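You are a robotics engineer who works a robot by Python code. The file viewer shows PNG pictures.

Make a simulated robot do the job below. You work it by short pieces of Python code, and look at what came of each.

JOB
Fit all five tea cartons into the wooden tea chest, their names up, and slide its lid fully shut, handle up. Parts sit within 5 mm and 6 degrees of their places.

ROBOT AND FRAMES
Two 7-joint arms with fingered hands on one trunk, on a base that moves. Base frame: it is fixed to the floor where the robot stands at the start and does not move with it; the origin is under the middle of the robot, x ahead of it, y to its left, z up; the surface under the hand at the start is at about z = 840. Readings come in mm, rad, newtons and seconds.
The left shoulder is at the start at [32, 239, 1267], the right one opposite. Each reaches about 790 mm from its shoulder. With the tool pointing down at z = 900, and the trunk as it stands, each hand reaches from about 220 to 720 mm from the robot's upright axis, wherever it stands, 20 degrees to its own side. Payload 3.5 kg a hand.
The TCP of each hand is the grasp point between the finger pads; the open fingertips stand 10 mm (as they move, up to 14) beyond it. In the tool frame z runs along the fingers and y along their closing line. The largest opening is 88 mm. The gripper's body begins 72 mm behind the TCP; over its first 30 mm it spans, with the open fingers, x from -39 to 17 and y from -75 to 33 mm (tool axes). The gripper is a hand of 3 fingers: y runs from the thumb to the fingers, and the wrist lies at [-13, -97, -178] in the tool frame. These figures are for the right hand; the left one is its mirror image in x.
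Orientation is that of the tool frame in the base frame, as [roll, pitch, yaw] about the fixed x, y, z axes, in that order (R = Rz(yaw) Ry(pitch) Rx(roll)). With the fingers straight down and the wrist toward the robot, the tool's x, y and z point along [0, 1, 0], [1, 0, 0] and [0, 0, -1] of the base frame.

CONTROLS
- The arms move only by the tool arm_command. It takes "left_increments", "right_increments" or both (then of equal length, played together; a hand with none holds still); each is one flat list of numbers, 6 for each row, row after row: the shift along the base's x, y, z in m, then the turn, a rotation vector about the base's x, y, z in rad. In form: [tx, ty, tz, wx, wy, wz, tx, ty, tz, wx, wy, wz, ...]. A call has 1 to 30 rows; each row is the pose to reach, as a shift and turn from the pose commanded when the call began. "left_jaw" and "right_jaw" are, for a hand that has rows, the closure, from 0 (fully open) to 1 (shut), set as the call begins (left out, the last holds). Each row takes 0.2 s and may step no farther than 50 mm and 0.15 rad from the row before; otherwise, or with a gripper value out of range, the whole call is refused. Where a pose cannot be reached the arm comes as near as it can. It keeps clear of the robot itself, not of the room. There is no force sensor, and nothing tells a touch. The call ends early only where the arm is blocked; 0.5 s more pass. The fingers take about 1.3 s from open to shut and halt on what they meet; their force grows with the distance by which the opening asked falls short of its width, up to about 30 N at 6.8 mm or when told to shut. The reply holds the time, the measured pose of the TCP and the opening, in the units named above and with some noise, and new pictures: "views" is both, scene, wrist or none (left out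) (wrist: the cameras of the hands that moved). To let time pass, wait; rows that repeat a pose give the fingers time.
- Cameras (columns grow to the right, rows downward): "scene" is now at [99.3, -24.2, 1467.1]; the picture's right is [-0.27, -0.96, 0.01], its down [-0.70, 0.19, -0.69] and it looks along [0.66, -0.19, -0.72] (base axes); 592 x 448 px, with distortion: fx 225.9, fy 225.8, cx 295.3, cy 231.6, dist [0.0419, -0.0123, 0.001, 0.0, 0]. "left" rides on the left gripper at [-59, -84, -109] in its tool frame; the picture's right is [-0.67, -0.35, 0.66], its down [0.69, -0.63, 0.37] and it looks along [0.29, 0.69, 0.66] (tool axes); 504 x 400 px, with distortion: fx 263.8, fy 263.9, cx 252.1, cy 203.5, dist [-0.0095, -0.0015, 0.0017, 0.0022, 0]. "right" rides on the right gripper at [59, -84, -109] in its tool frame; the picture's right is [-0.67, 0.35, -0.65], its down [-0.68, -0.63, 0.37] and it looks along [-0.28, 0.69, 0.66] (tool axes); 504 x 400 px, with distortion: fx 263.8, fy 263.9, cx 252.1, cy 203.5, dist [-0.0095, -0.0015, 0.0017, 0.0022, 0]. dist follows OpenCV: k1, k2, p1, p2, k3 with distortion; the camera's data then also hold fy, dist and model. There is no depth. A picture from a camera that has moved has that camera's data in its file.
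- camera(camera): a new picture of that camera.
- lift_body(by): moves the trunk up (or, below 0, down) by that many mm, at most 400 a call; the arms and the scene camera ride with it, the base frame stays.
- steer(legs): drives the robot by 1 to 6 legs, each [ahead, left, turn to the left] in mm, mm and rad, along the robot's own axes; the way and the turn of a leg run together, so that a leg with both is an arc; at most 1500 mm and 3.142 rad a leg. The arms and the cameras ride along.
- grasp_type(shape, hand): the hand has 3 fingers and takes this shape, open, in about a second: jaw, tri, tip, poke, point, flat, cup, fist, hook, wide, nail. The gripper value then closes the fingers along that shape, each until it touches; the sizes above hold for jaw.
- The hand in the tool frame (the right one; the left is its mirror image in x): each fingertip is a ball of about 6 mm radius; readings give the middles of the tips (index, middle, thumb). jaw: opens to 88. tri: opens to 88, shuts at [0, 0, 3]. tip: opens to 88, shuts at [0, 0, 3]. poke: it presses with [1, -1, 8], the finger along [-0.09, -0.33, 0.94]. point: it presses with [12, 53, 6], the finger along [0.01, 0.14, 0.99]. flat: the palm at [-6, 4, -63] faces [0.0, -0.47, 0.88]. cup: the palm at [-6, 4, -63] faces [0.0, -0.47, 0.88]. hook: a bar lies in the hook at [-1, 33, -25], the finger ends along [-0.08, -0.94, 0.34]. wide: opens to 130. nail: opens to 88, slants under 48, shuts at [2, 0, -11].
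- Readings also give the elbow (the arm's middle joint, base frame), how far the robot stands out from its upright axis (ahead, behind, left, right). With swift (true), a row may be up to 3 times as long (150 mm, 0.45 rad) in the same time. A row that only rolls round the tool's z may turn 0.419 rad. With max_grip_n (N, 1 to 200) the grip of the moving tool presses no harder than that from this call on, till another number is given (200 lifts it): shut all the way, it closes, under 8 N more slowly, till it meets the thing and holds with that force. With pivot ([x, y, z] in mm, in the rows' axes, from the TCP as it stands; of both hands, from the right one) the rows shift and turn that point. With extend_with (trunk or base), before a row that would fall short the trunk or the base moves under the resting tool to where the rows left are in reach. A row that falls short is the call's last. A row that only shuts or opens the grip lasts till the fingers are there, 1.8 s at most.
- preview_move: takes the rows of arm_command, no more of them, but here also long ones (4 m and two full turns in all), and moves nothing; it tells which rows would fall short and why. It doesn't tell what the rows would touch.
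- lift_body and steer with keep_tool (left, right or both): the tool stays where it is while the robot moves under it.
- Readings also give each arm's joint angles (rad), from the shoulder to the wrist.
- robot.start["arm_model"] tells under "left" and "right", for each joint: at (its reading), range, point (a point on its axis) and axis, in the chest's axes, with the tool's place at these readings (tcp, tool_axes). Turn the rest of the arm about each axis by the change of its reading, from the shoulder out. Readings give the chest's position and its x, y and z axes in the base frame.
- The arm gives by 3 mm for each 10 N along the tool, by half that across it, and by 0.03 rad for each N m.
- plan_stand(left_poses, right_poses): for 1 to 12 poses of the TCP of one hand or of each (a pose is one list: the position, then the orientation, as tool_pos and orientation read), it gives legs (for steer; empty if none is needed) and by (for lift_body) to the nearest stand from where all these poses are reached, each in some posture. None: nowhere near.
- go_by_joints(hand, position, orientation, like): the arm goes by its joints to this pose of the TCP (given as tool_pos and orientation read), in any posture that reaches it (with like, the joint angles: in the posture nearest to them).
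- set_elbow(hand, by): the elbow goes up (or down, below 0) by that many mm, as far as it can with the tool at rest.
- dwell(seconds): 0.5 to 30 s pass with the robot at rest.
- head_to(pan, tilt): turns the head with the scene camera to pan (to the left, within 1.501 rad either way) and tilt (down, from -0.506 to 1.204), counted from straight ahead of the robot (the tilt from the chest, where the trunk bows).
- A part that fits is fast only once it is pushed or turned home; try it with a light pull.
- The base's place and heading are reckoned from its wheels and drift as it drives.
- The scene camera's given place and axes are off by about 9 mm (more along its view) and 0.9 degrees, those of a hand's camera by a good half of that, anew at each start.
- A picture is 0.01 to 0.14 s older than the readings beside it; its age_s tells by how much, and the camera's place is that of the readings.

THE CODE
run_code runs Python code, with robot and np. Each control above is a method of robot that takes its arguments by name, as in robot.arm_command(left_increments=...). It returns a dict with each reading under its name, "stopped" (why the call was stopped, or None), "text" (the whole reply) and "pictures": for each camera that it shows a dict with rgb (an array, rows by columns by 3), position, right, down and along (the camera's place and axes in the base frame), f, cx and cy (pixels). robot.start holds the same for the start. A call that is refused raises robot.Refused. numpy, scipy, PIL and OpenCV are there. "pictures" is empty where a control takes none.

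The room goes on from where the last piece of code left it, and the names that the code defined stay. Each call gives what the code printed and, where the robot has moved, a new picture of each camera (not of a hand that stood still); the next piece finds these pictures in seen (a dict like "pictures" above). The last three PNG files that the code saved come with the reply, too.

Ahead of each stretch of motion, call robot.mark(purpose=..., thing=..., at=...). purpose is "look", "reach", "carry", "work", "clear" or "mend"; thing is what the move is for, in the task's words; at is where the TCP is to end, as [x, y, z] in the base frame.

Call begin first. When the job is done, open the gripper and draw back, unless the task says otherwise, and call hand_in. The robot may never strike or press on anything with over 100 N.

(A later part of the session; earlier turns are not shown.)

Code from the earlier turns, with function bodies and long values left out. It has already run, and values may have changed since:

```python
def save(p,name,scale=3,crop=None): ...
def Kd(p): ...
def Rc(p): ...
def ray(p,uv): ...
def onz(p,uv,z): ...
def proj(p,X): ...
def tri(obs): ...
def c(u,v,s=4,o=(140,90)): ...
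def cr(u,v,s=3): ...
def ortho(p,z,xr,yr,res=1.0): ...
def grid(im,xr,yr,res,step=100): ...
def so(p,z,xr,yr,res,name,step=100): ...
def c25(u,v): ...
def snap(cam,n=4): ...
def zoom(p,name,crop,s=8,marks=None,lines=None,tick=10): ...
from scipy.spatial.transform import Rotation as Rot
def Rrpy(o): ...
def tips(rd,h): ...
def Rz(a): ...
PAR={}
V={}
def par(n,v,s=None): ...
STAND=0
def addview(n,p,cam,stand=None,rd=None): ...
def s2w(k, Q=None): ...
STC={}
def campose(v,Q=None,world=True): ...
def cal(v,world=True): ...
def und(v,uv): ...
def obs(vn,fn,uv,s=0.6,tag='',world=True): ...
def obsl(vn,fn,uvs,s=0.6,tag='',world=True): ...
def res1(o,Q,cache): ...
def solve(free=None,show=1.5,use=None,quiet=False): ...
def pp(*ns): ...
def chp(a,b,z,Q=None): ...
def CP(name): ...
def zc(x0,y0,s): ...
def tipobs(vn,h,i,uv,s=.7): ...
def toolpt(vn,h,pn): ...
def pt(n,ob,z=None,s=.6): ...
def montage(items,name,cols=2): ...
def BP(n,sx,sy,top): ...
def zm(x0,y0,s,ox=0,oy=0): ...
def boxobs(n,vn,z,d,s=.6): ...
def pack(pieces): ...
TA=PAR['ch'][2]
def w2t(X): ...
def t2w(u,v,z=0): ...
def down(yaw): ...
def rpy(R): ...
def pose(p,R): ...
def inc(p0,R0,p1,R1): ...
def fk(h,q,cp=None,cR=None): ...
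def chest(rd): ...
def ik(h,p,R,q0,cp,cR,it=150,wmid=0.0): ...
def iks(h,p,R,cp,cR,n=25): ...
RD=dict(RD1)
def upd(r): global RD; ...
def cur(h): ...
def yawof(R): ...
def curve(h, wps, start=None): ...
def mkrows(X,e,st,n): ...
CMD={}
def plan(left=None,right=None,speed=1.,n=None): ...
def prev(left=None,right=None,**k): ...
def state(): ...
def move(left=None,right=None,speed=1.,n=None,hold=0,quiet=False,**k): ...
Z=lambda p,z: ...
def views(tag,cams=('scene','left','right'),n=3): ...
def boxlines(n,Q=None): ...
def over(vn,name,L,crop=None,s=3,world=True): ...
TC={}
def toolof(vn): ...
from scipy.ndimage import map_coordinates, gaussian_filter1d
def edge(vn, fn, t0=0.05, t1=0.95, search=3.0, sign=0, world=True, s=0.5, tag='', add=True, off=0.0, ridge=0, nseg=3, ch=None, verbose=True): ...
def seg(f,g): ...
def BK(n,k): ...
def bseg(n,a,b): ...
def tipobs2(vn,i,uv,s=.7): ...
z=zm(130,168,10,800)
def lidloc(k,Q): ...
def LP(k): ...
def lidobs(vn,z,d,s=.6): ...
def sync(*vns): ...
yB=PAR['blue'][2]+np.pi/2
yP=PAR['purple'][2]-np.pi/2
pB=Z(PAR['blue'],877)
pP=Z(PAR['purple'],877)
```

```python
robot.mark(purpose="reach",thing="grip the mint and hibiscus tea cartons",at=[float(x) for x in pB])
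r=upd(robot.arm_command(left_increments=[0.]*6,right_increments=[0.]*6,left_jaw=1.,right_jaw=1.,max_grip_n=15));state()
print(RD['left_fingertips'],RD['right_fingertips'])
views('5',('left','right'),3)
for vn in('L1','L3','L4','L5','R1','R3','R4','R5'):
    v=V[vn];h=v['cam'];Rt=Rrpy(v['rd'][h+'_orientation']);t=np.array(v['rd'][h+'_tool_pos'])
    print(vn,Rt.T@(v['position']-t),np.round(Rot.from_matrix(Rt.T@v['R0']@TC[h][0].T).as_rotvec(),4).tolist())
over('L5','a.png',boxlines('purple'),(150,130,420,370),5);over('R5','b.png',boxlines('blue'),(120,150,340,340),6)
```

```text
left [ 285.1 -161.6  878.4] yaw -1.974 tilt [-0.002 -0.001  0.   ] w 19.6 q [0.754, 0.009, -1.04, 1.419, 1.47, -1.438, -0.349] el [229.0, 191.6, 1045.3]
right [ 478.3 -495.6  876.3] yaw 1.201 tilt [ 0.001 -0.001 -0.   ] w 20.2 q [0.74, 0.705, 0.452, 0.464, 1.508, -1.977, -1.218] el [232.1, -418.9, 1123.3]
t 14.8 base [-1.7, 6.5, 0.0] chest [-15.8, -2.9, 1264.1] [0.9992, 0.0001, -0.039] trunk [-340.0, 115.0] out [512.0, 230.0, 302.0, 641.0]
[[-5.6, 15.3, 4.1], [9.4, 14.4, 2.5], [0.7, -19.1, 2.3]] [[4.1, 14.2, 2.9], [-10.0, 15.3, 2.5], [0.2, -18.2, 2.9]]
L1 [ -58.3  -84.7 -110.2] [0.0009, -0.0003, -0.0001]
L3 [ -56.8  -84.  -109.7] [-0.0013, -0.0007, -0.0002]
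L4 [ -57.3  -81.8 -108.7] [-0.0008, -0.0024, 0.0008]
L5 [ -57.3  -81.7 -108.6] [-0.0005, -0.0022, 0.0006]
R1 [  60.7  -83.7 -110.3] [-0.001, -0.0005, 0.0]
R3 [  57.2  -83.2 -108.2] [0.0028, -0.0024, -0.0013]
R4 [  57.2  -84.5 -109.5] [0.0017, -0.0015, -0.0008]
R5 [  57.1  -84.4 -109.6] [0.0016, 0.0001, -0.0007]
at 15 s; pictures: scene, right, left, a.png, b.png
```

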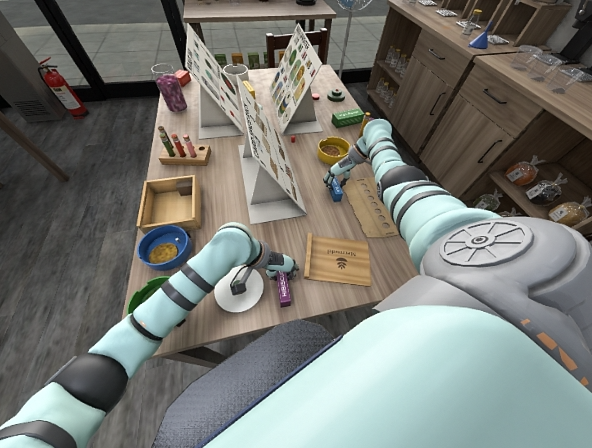

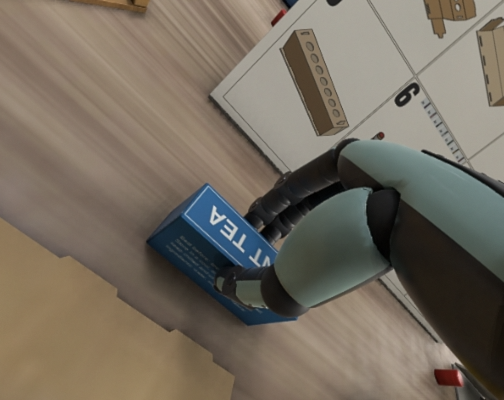

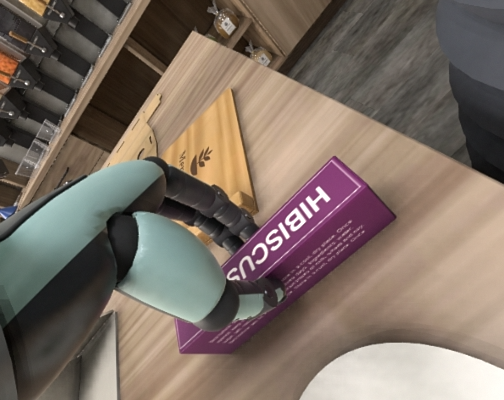

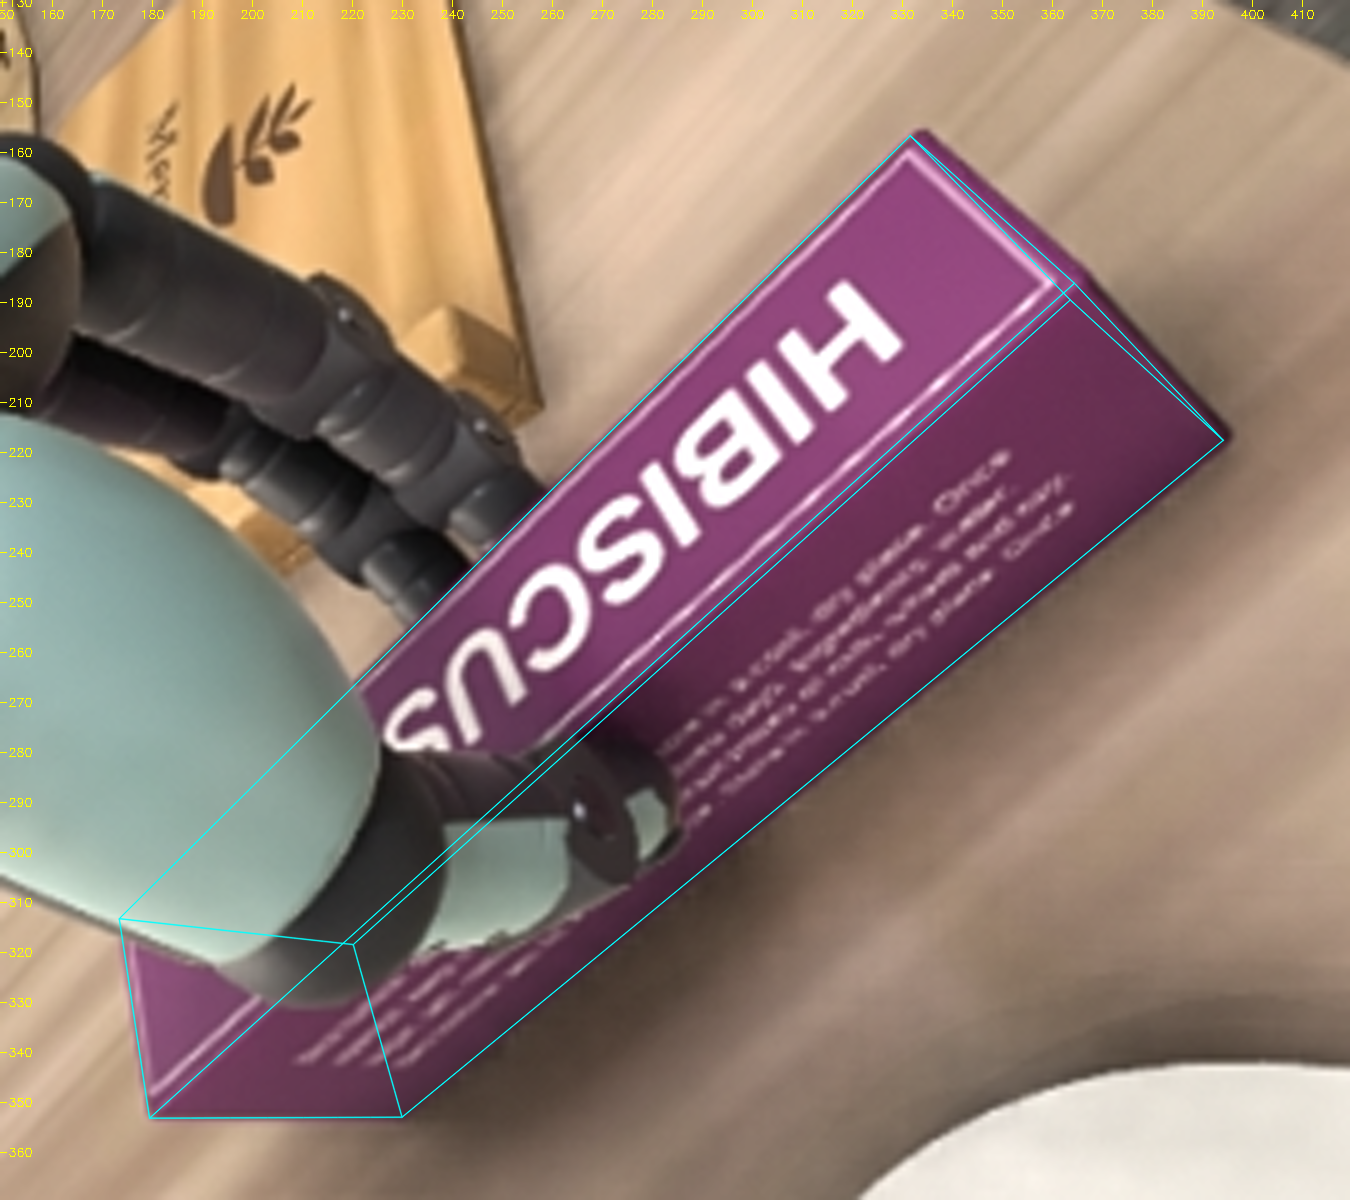

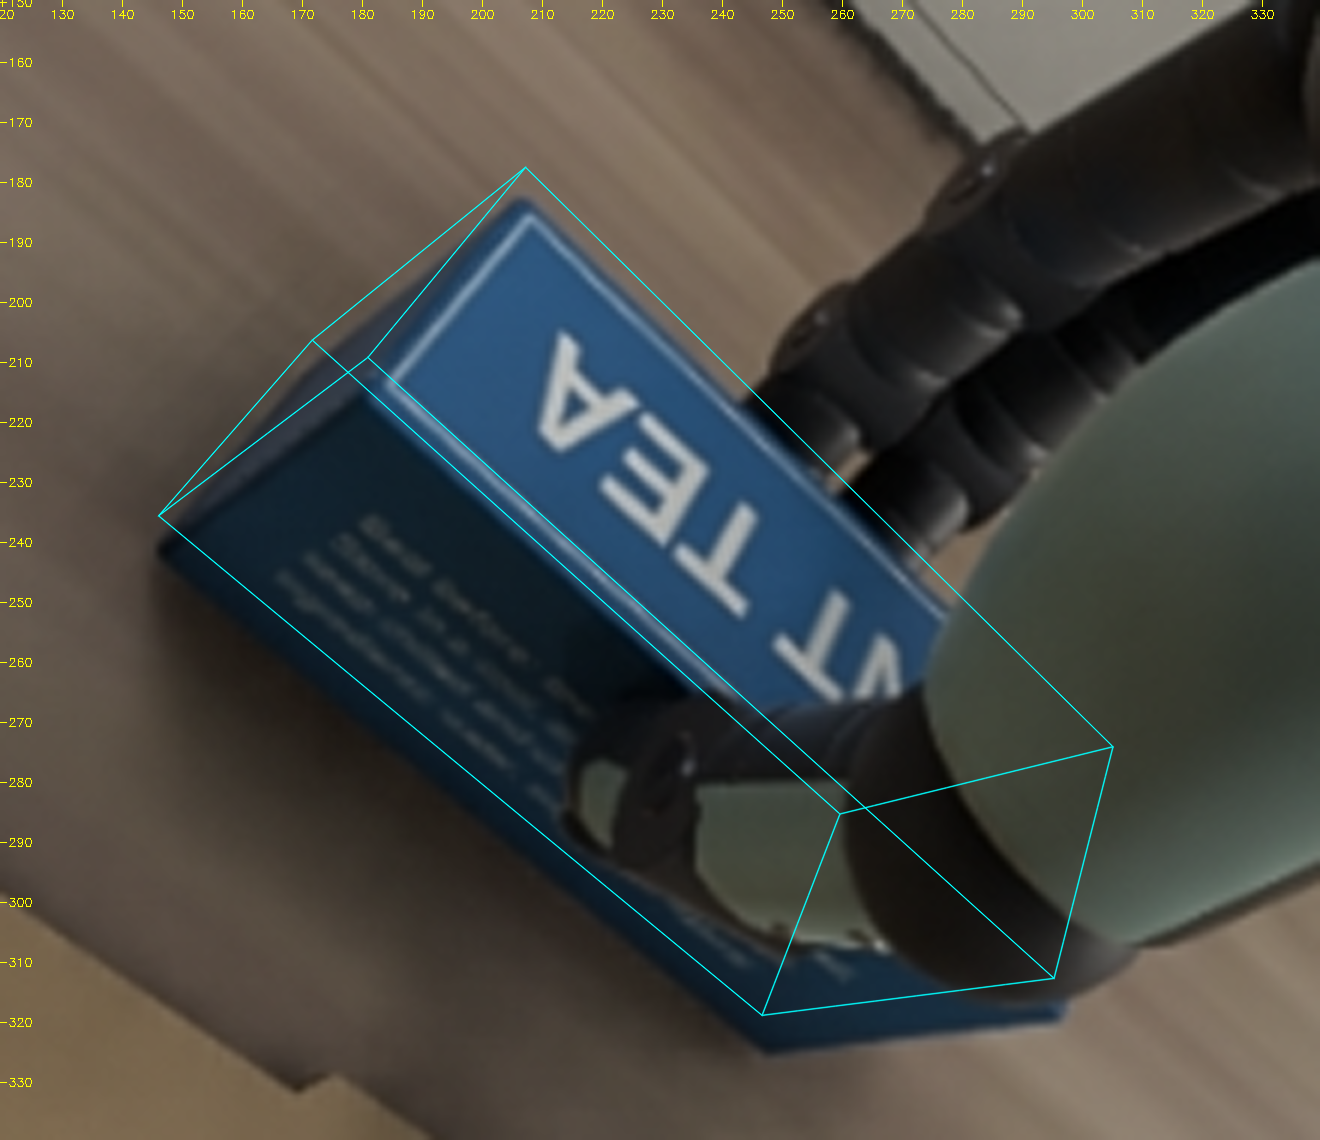

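```python
CMD.clear()
pl,_=cur('left');pr,_=cur('right')
wl=[(Z(pl,925),-1.974),([330,-60,975],-1.8),([400,110,980],-np.pi/2)]
wr=[(Z(pr,925),1.201),(t2w(275,630,975),1.15),([375,-230,980],1.3)]
prev(left=wl,right=wr)
def basepose():
    x,y,a=RD['robot x, y, heading'];return np.array([x,y,a])
def twist(b0,b1):
    th=(b1[2]-b0[2]+np.pi)%(2*np.pi)-np.pi;d=(Rz(-b0[2])@np.r_[b1[:2]-b0[:2],0])[:2]
    if abs(th)<1e-6: return [float(d[0]),float(d[1]),0.]
    Vm=np.array([[np.sin(th),-(1-np.cos(th))],[1-np.cos(th),np.sin(th)]])/th;w=np.linalg.solve(Vm,d);return [float(w[0]),float(w[1]),float(th)]
def simleg(b,l,n=8):
    out=[]
    for s in np.linspace(0,1,n+1)[1:]:
        th=l[2]*s;Vm=np.eye(2) if abs(th)<1e-9 else np.array([[np.sin(th),-(1-np.cos(th))],[1-np.cos(th),np.sin(th)]])/th
        d=Rz(b[2])[:2,:2]@Vm@np.array(l[:2])*s;out.append(np.r_[b[:2]+d,b[2]+th])
    return out
def tb(u,v,deg): return np.r_[t2w(u,v)[:2],TA+np.radians(deg)]
def route(b0,wps,pts=(),n=6):
    legs=[];b=b0
    for w in wps:
        l=twist(b,w);legs.append(l)
        for q in simleg(b,l,n):
            u,v,_=w2t(np.r_[q[:2],0]);d=np.hypot(max(-u,u-1413,0),max(-v,v-975,0))
            print('  u %5.0f v %5.0f h %4.0f  clear %4.0f'%(u,v,np.degrees(q[2]-TA),d),[w2t(np.r_[q[:2],0]+Rz(q[2])@np.r_[p,0])[:2].round().tolist() for p in pts])
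        b=w
    print(np.round(legs,3).tolist());return legs
legs=route(basepose(),[tb(-330,0,-15),tb(0,-340,-75),tb(375,-300,-90)],[(420,-230),(470,110)])
```

```text
11 rows; every row is in reach
left fingertips at the last pose, as now bent (base frame): [[395.0, 93.0, 975.0], [409.0, 93.0, 976.0], [399.0, 127.0, 977.0]]
right fingertips at the last pose, as now bent (base frame): [[375.0, -216.0, 979.0], [389.0, -218.0, 979.0], [370.0, -248.0, 980.0]]
  u  -253 v   293 h   14  clear  253 [[210.0, 414.0], [176.0, 72.0]]
  u  -280 v   238 h    8  clear  280 [[168.0, 406.0], [169.0, 62.0]]
  u  -302 v   180 h    2  clear  302 [[128.0, 393.0], [163.0, 51.0]]
  u  -317 v   121 h   -3  clear  317 [[88.0, 376.0], [159.0, 40.0]]
  u  -327 v    61 h   -9  clear  327 [[51.0, 355.0], [155.0, 28.0]]
  u  -330 v    -0 h  -15  clear  330 [[16.0, 331.0], [152.0, 15.0]]
  u  -303 v   -78 h  -25  clear  313 [[-19.0, 308.0], [170.0, 21.0]]
  u  -263 v  -150 h  -35  clear  303 [[-51.0, 279.0], [185.0, 29.0]]
  u  -211 v  -214 h  -45  clear  300 [[-76.0, 245.0], [200.0, 40.0]]
  u  -148 v  -268 h  -55  clear  306 [[-96.0, 208.0], [212.0, 54.0]]
  u   -77 v  -311 h  -65  clear  320 [[-108.0, 167.0], [221.0, 69.0]]
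  u     0 v  -340 h  -75  clear  340 [[-113.0, 125.0], [228.0, 86.0]]
  u    63 v  -340 h  -77  clear  340 [[-71.0, 120.0], [272.0, 95.0]]
  u   126 v  -338 h  -80  clear  338 [[-28.0, 116.0], [316.0, 106.0]]
  u   189 v  -332 h  -83  clear  332 [[16.0, 114.0], [359.0, 119.0]]
  u   251 v  -324 h  -85  clear  324 [[59.0, 114.0], [402.0, 134.0]]
  u   313 v  -313 h  -88  clear  313 [[102.0, 116.0], [444.0, 151.0]]
  u   375 v  -300 h  -90  clear  300 [[145.0, 120.0], [485.0, 170.0]]
[[-96.402, 353.928, -0.607], [-7.405, 496.122, -1.047], [88.859, 367.62, -0.262]]
at 15 s; pictures: scene
```

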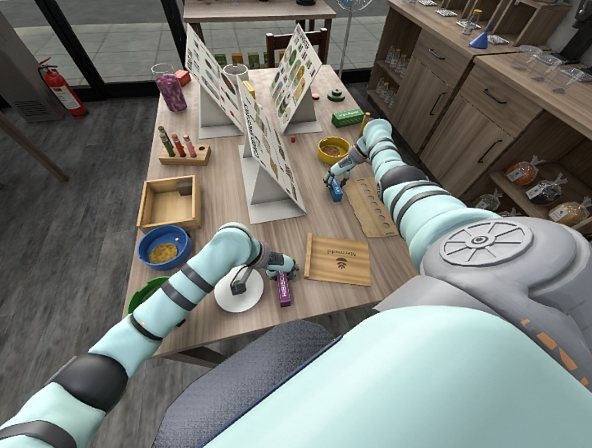

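```python
wl=[(Z(pl,925),-1.974),([330,-50,975],-1.8),([390,165,985],-np.pi/2)]
robot.mark(purpose="carry",thing="hibiscus and mint tea cartons to the tea chest",at=[390,165,985])
r=move(left=wl,right=wr,speed=.85)
views('6',('left','right'),3)
montage([('L5',(160,140,410,370),3),('L6',(160,140,410,370),3),('R5',(130,160,330,340),3),('R6',(130,160,330,340),3)],'a.png')
```

```text
left err [-0.3 -0.2 -1.6] [ 0.003 -0.006 -0.001]
right err [ 1.3 -0.8  1.7] [ 0.001  0.001 -0.004]
["left joints allow a turn about the tool's z of: [4.014, -2.094]", "right joints allow a turn about the tool's z of: [1.92, -4.014]"]
left [389.7 164.8 983.4] yaw -1.572 tilt [0.003 0.006 0.   ] w 19.6 q [0.562, 0.869, -0.527, 1.929, 1.967, -1.609, -0.288] el [184.6, 443.7, 1109.6]
right [ 376.3 -230.8  981.7] yaw 1.296 tilt [-0.001  0.001 -0.   ] w 19.5 q [0.253, 0.483, 0.066, 2.025, 1.946, -2.244, 0.014] el [117.7, -376.4, 1012.3]
t 18.6 base [-1.7, 6.5, 0.0] chest [-16.9, -0.3, 1264.3] [0.9993, 0.0, -0.0384] trunk [-340.0, 115.0] out [455.0, 230.0, 522.0, 444.0]
at 19 s; pictures: scene, right, left, a.png
```

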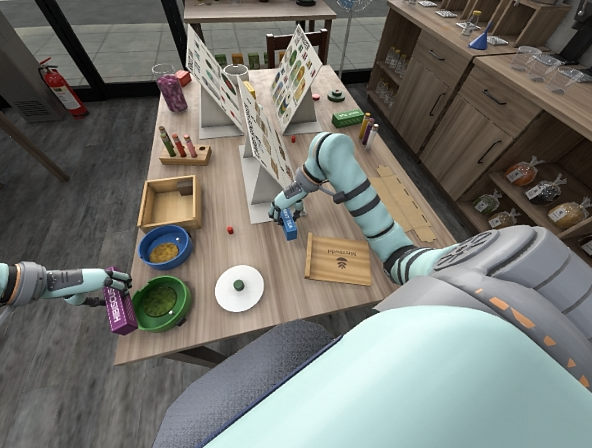

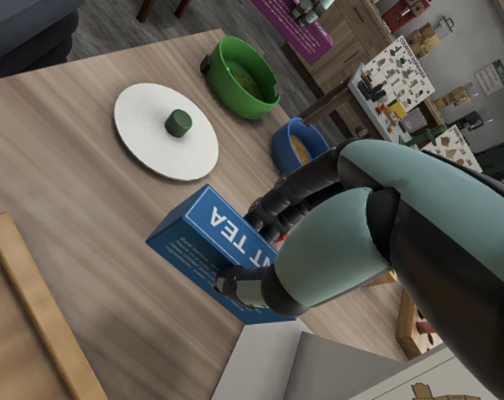

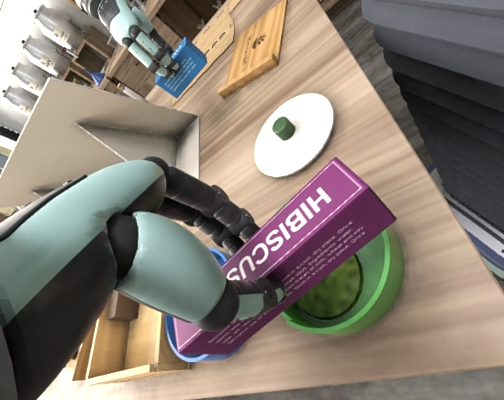

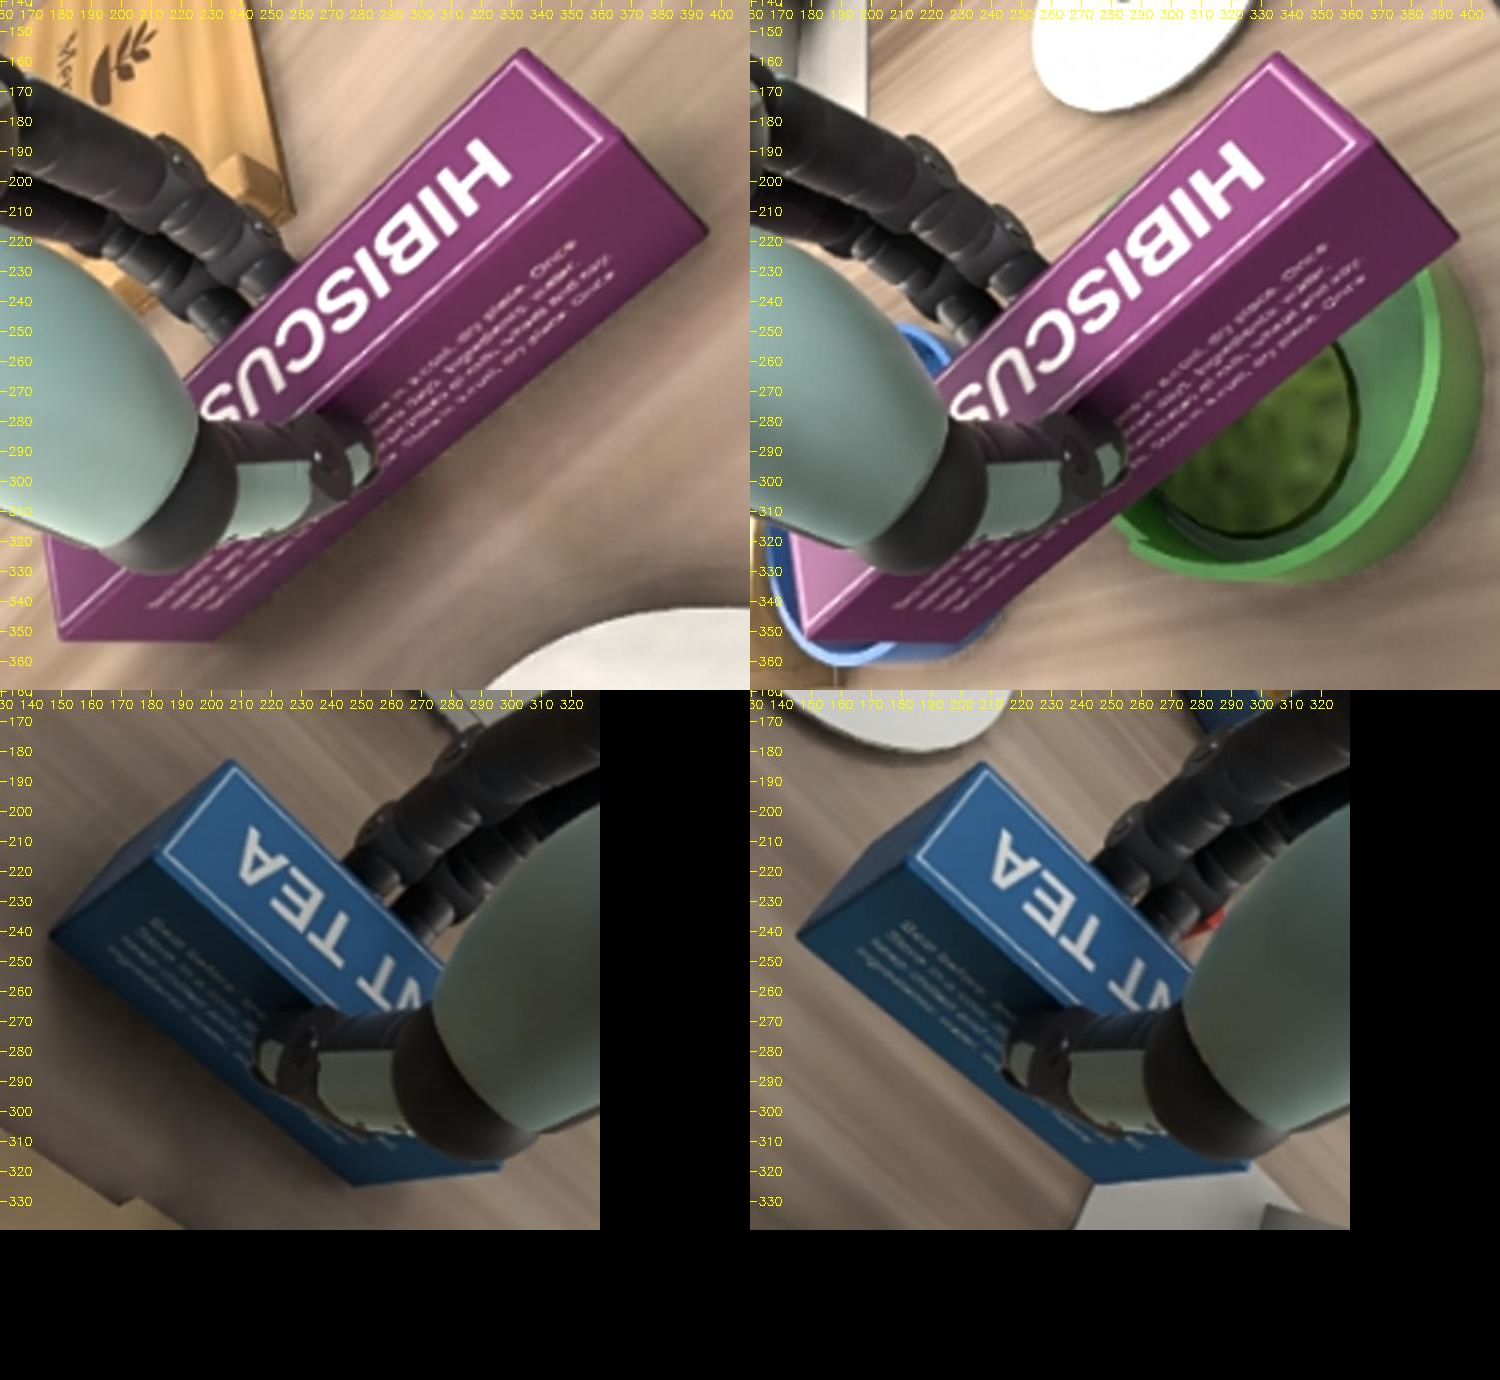

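```python
robot.mark(purpose="carry",thing="hibiscus and mint tea cartons to the tea chest",at=[float(x) for x in t2w(540,90,985)])
upd(robot.head_to(pan=0.05,tilt=0.95))
r=upd(robot.steer(legs=legs));state();print(tb(375,-300,-90))
print([l for l in r['text'].split('\n') if not l.startswith(('left_','right_'))])
CMD.clear()
def newstand(s=(15,15,.02)):
    global STAND
    prevk=STAND;STAND+=1;b=basepose();STC[STAND]=np.r_[b[:2],0]
    A,t=s2w(prevk);d=A@STC[STAND]+t-STC[STAND]
    par('st%d'%STAND,[d[0],d[1],np.arctan2(A[1,0],A[0,0])],s)
newstand();views('7')
def chestlines(Q=None):
    Q=PAR if Q is None else Q
    g=lambda *n:CP(n)(Q)
    return [g('NLt','FLt','FRt','NRt'),g('NRb','NLb','FLb','FRb','NRb'),g('NLi','FLi','FRi','NRi','NLi'),g('lNL','lNR','lNRi','lNLi','lNL'),g('bFLt','bNLt','bNRt'),g('bFLb','bNLb','bNRb'),g('bNLt','bNLb'),g('FLti','FRti'),g('NLt','NLb'),g('FLt','FLb')]
over('S7','a.png',chestlines(),(150,130,450,360),5);over('L7','b.png',chestlines());over('R7','c.png',chestlines())
```

```text
left [794.   -8.9 983.8] yaw 2.806 tilt [0.005 0.005 0.   ] w 20.6 q [0.562, 0.869, -0.527, 1.93, 1.967, -1.609, -0.286] el [1129.8, 87.8, 1108.9]
right [424.6 132.1 980.8] yaw -0.608 tilt [-0.004 -0.002  0.   ] w 18.8 q [0.253, 0.483, 0.066, 2.026, 1.946, -2.244, 0.014] el [373.5, 421.4, 1006.9]
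t 27.1 base [770.2, 411.0, -1.905] chest [770.9, 427.4, 1263.8] [-0.3261, -0.9446, -0.0376] trunk [-340.0, 115.0] out [453.0, 239.0, 520.0, 446.0]
[776.8 411.2  -1.9]
['clock: 27.1', 'trunk travel left (down, up): [-340.0, 115.0]', 'robot x, y, heading: [770.2, 411.0, -1.905]', 'stands out: [453.0, 239.0, 520.0, 446.0]', 'chest position: [770.9, 427.4, 1263.8]', 'chest axes: [[-0.3261, -0.9446, -0.0376], [0.9452, -0.3264, 0.0024], [-0.0145, -0.0348, 0.9993]]', 'head pan, tilt: [0.049, 0.949]', 'cut short: leg 2']
at 27 s; pictures: scene, right, left, a.png, b.png, c.png
```

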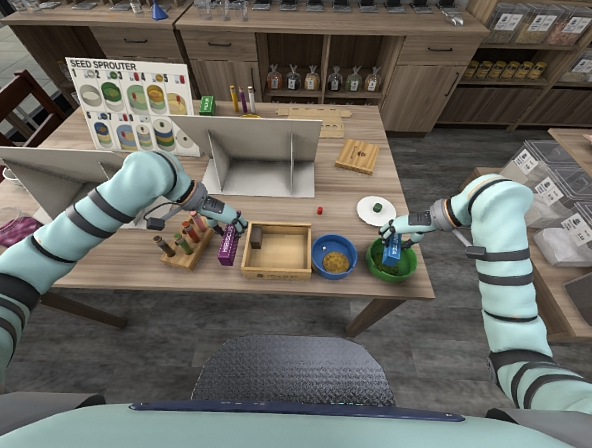

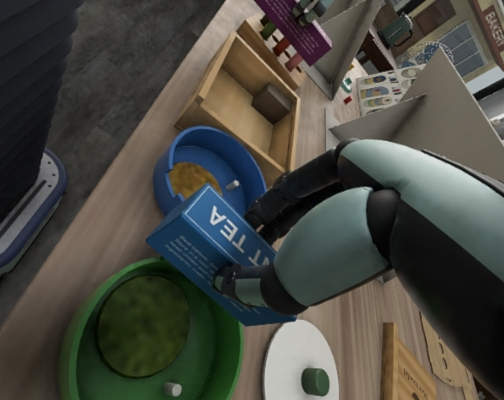

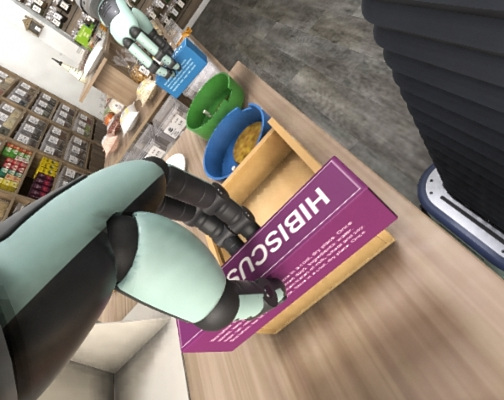

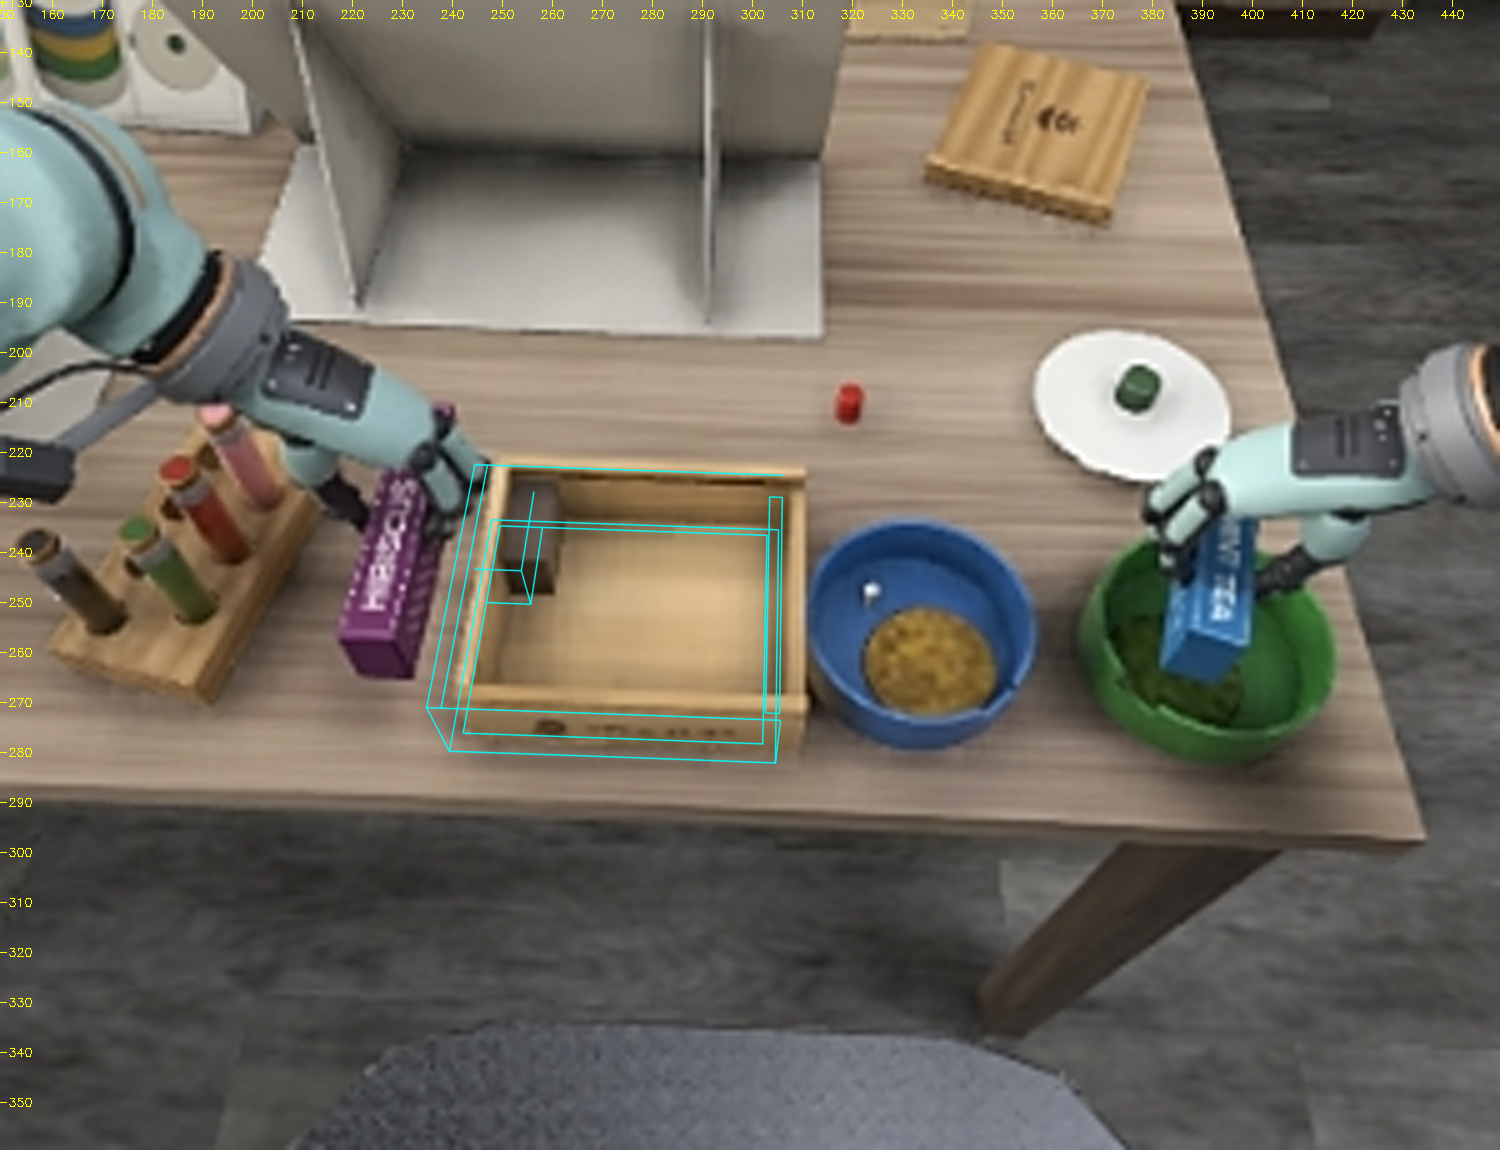

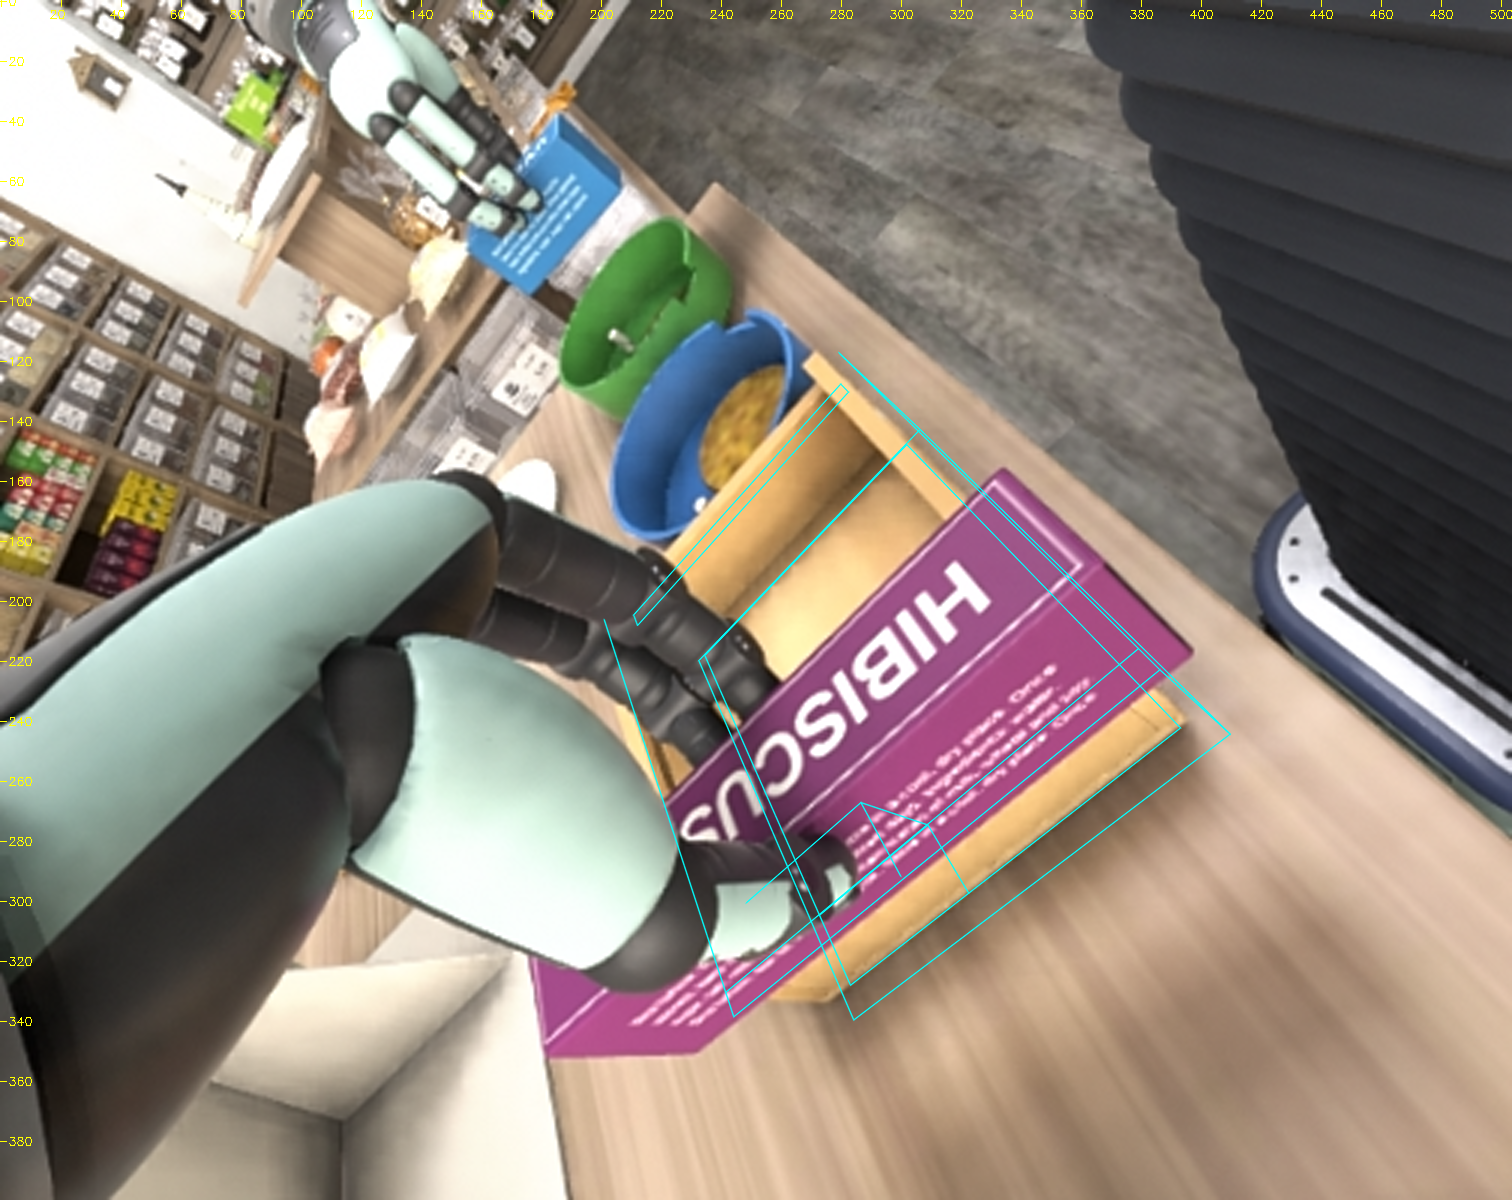

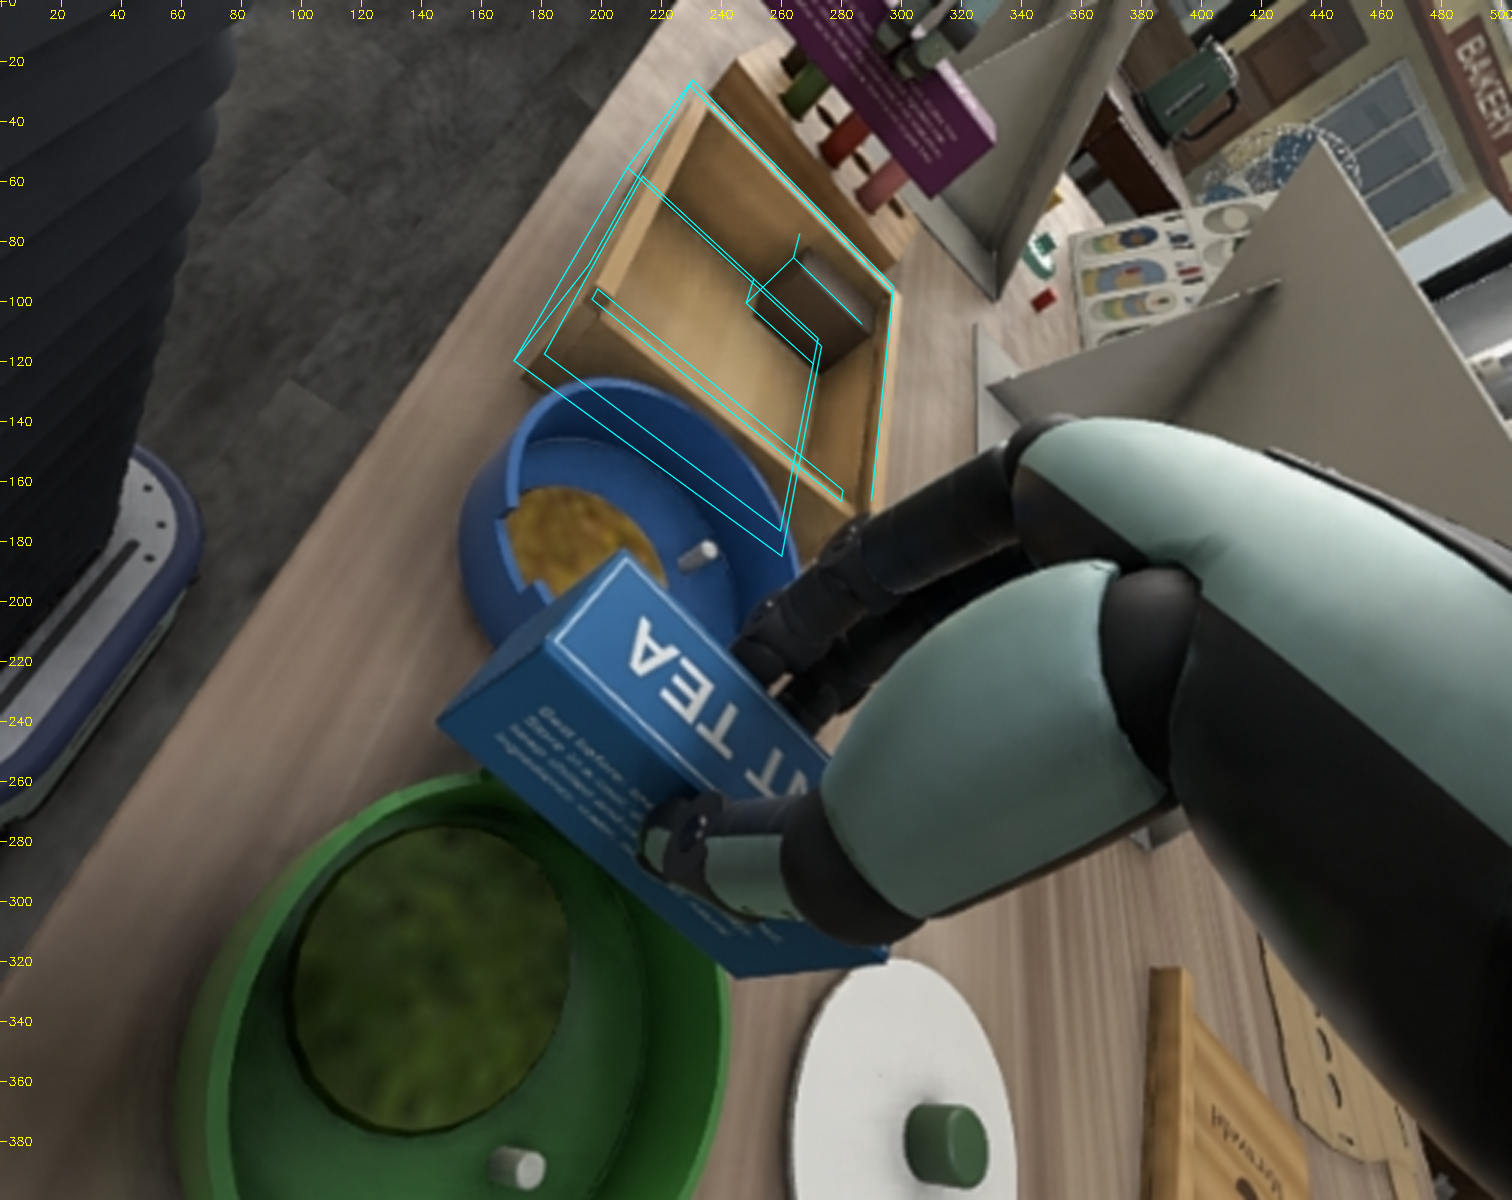

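```python
zoom(V['S7'],'a.png',(235,200,335,290),14);zoom(V['R7'],'b.png',(165,20,310,185),8)
montage([('L7',(205,105,335,205),7),('L7',(195,215,295,345),7),('L7',(320,195,420,285),8),('L7',(150,30,220,110),8)],'c.png')
```

```text
at 27 s; pictures: a.png, b.png, c.png
```

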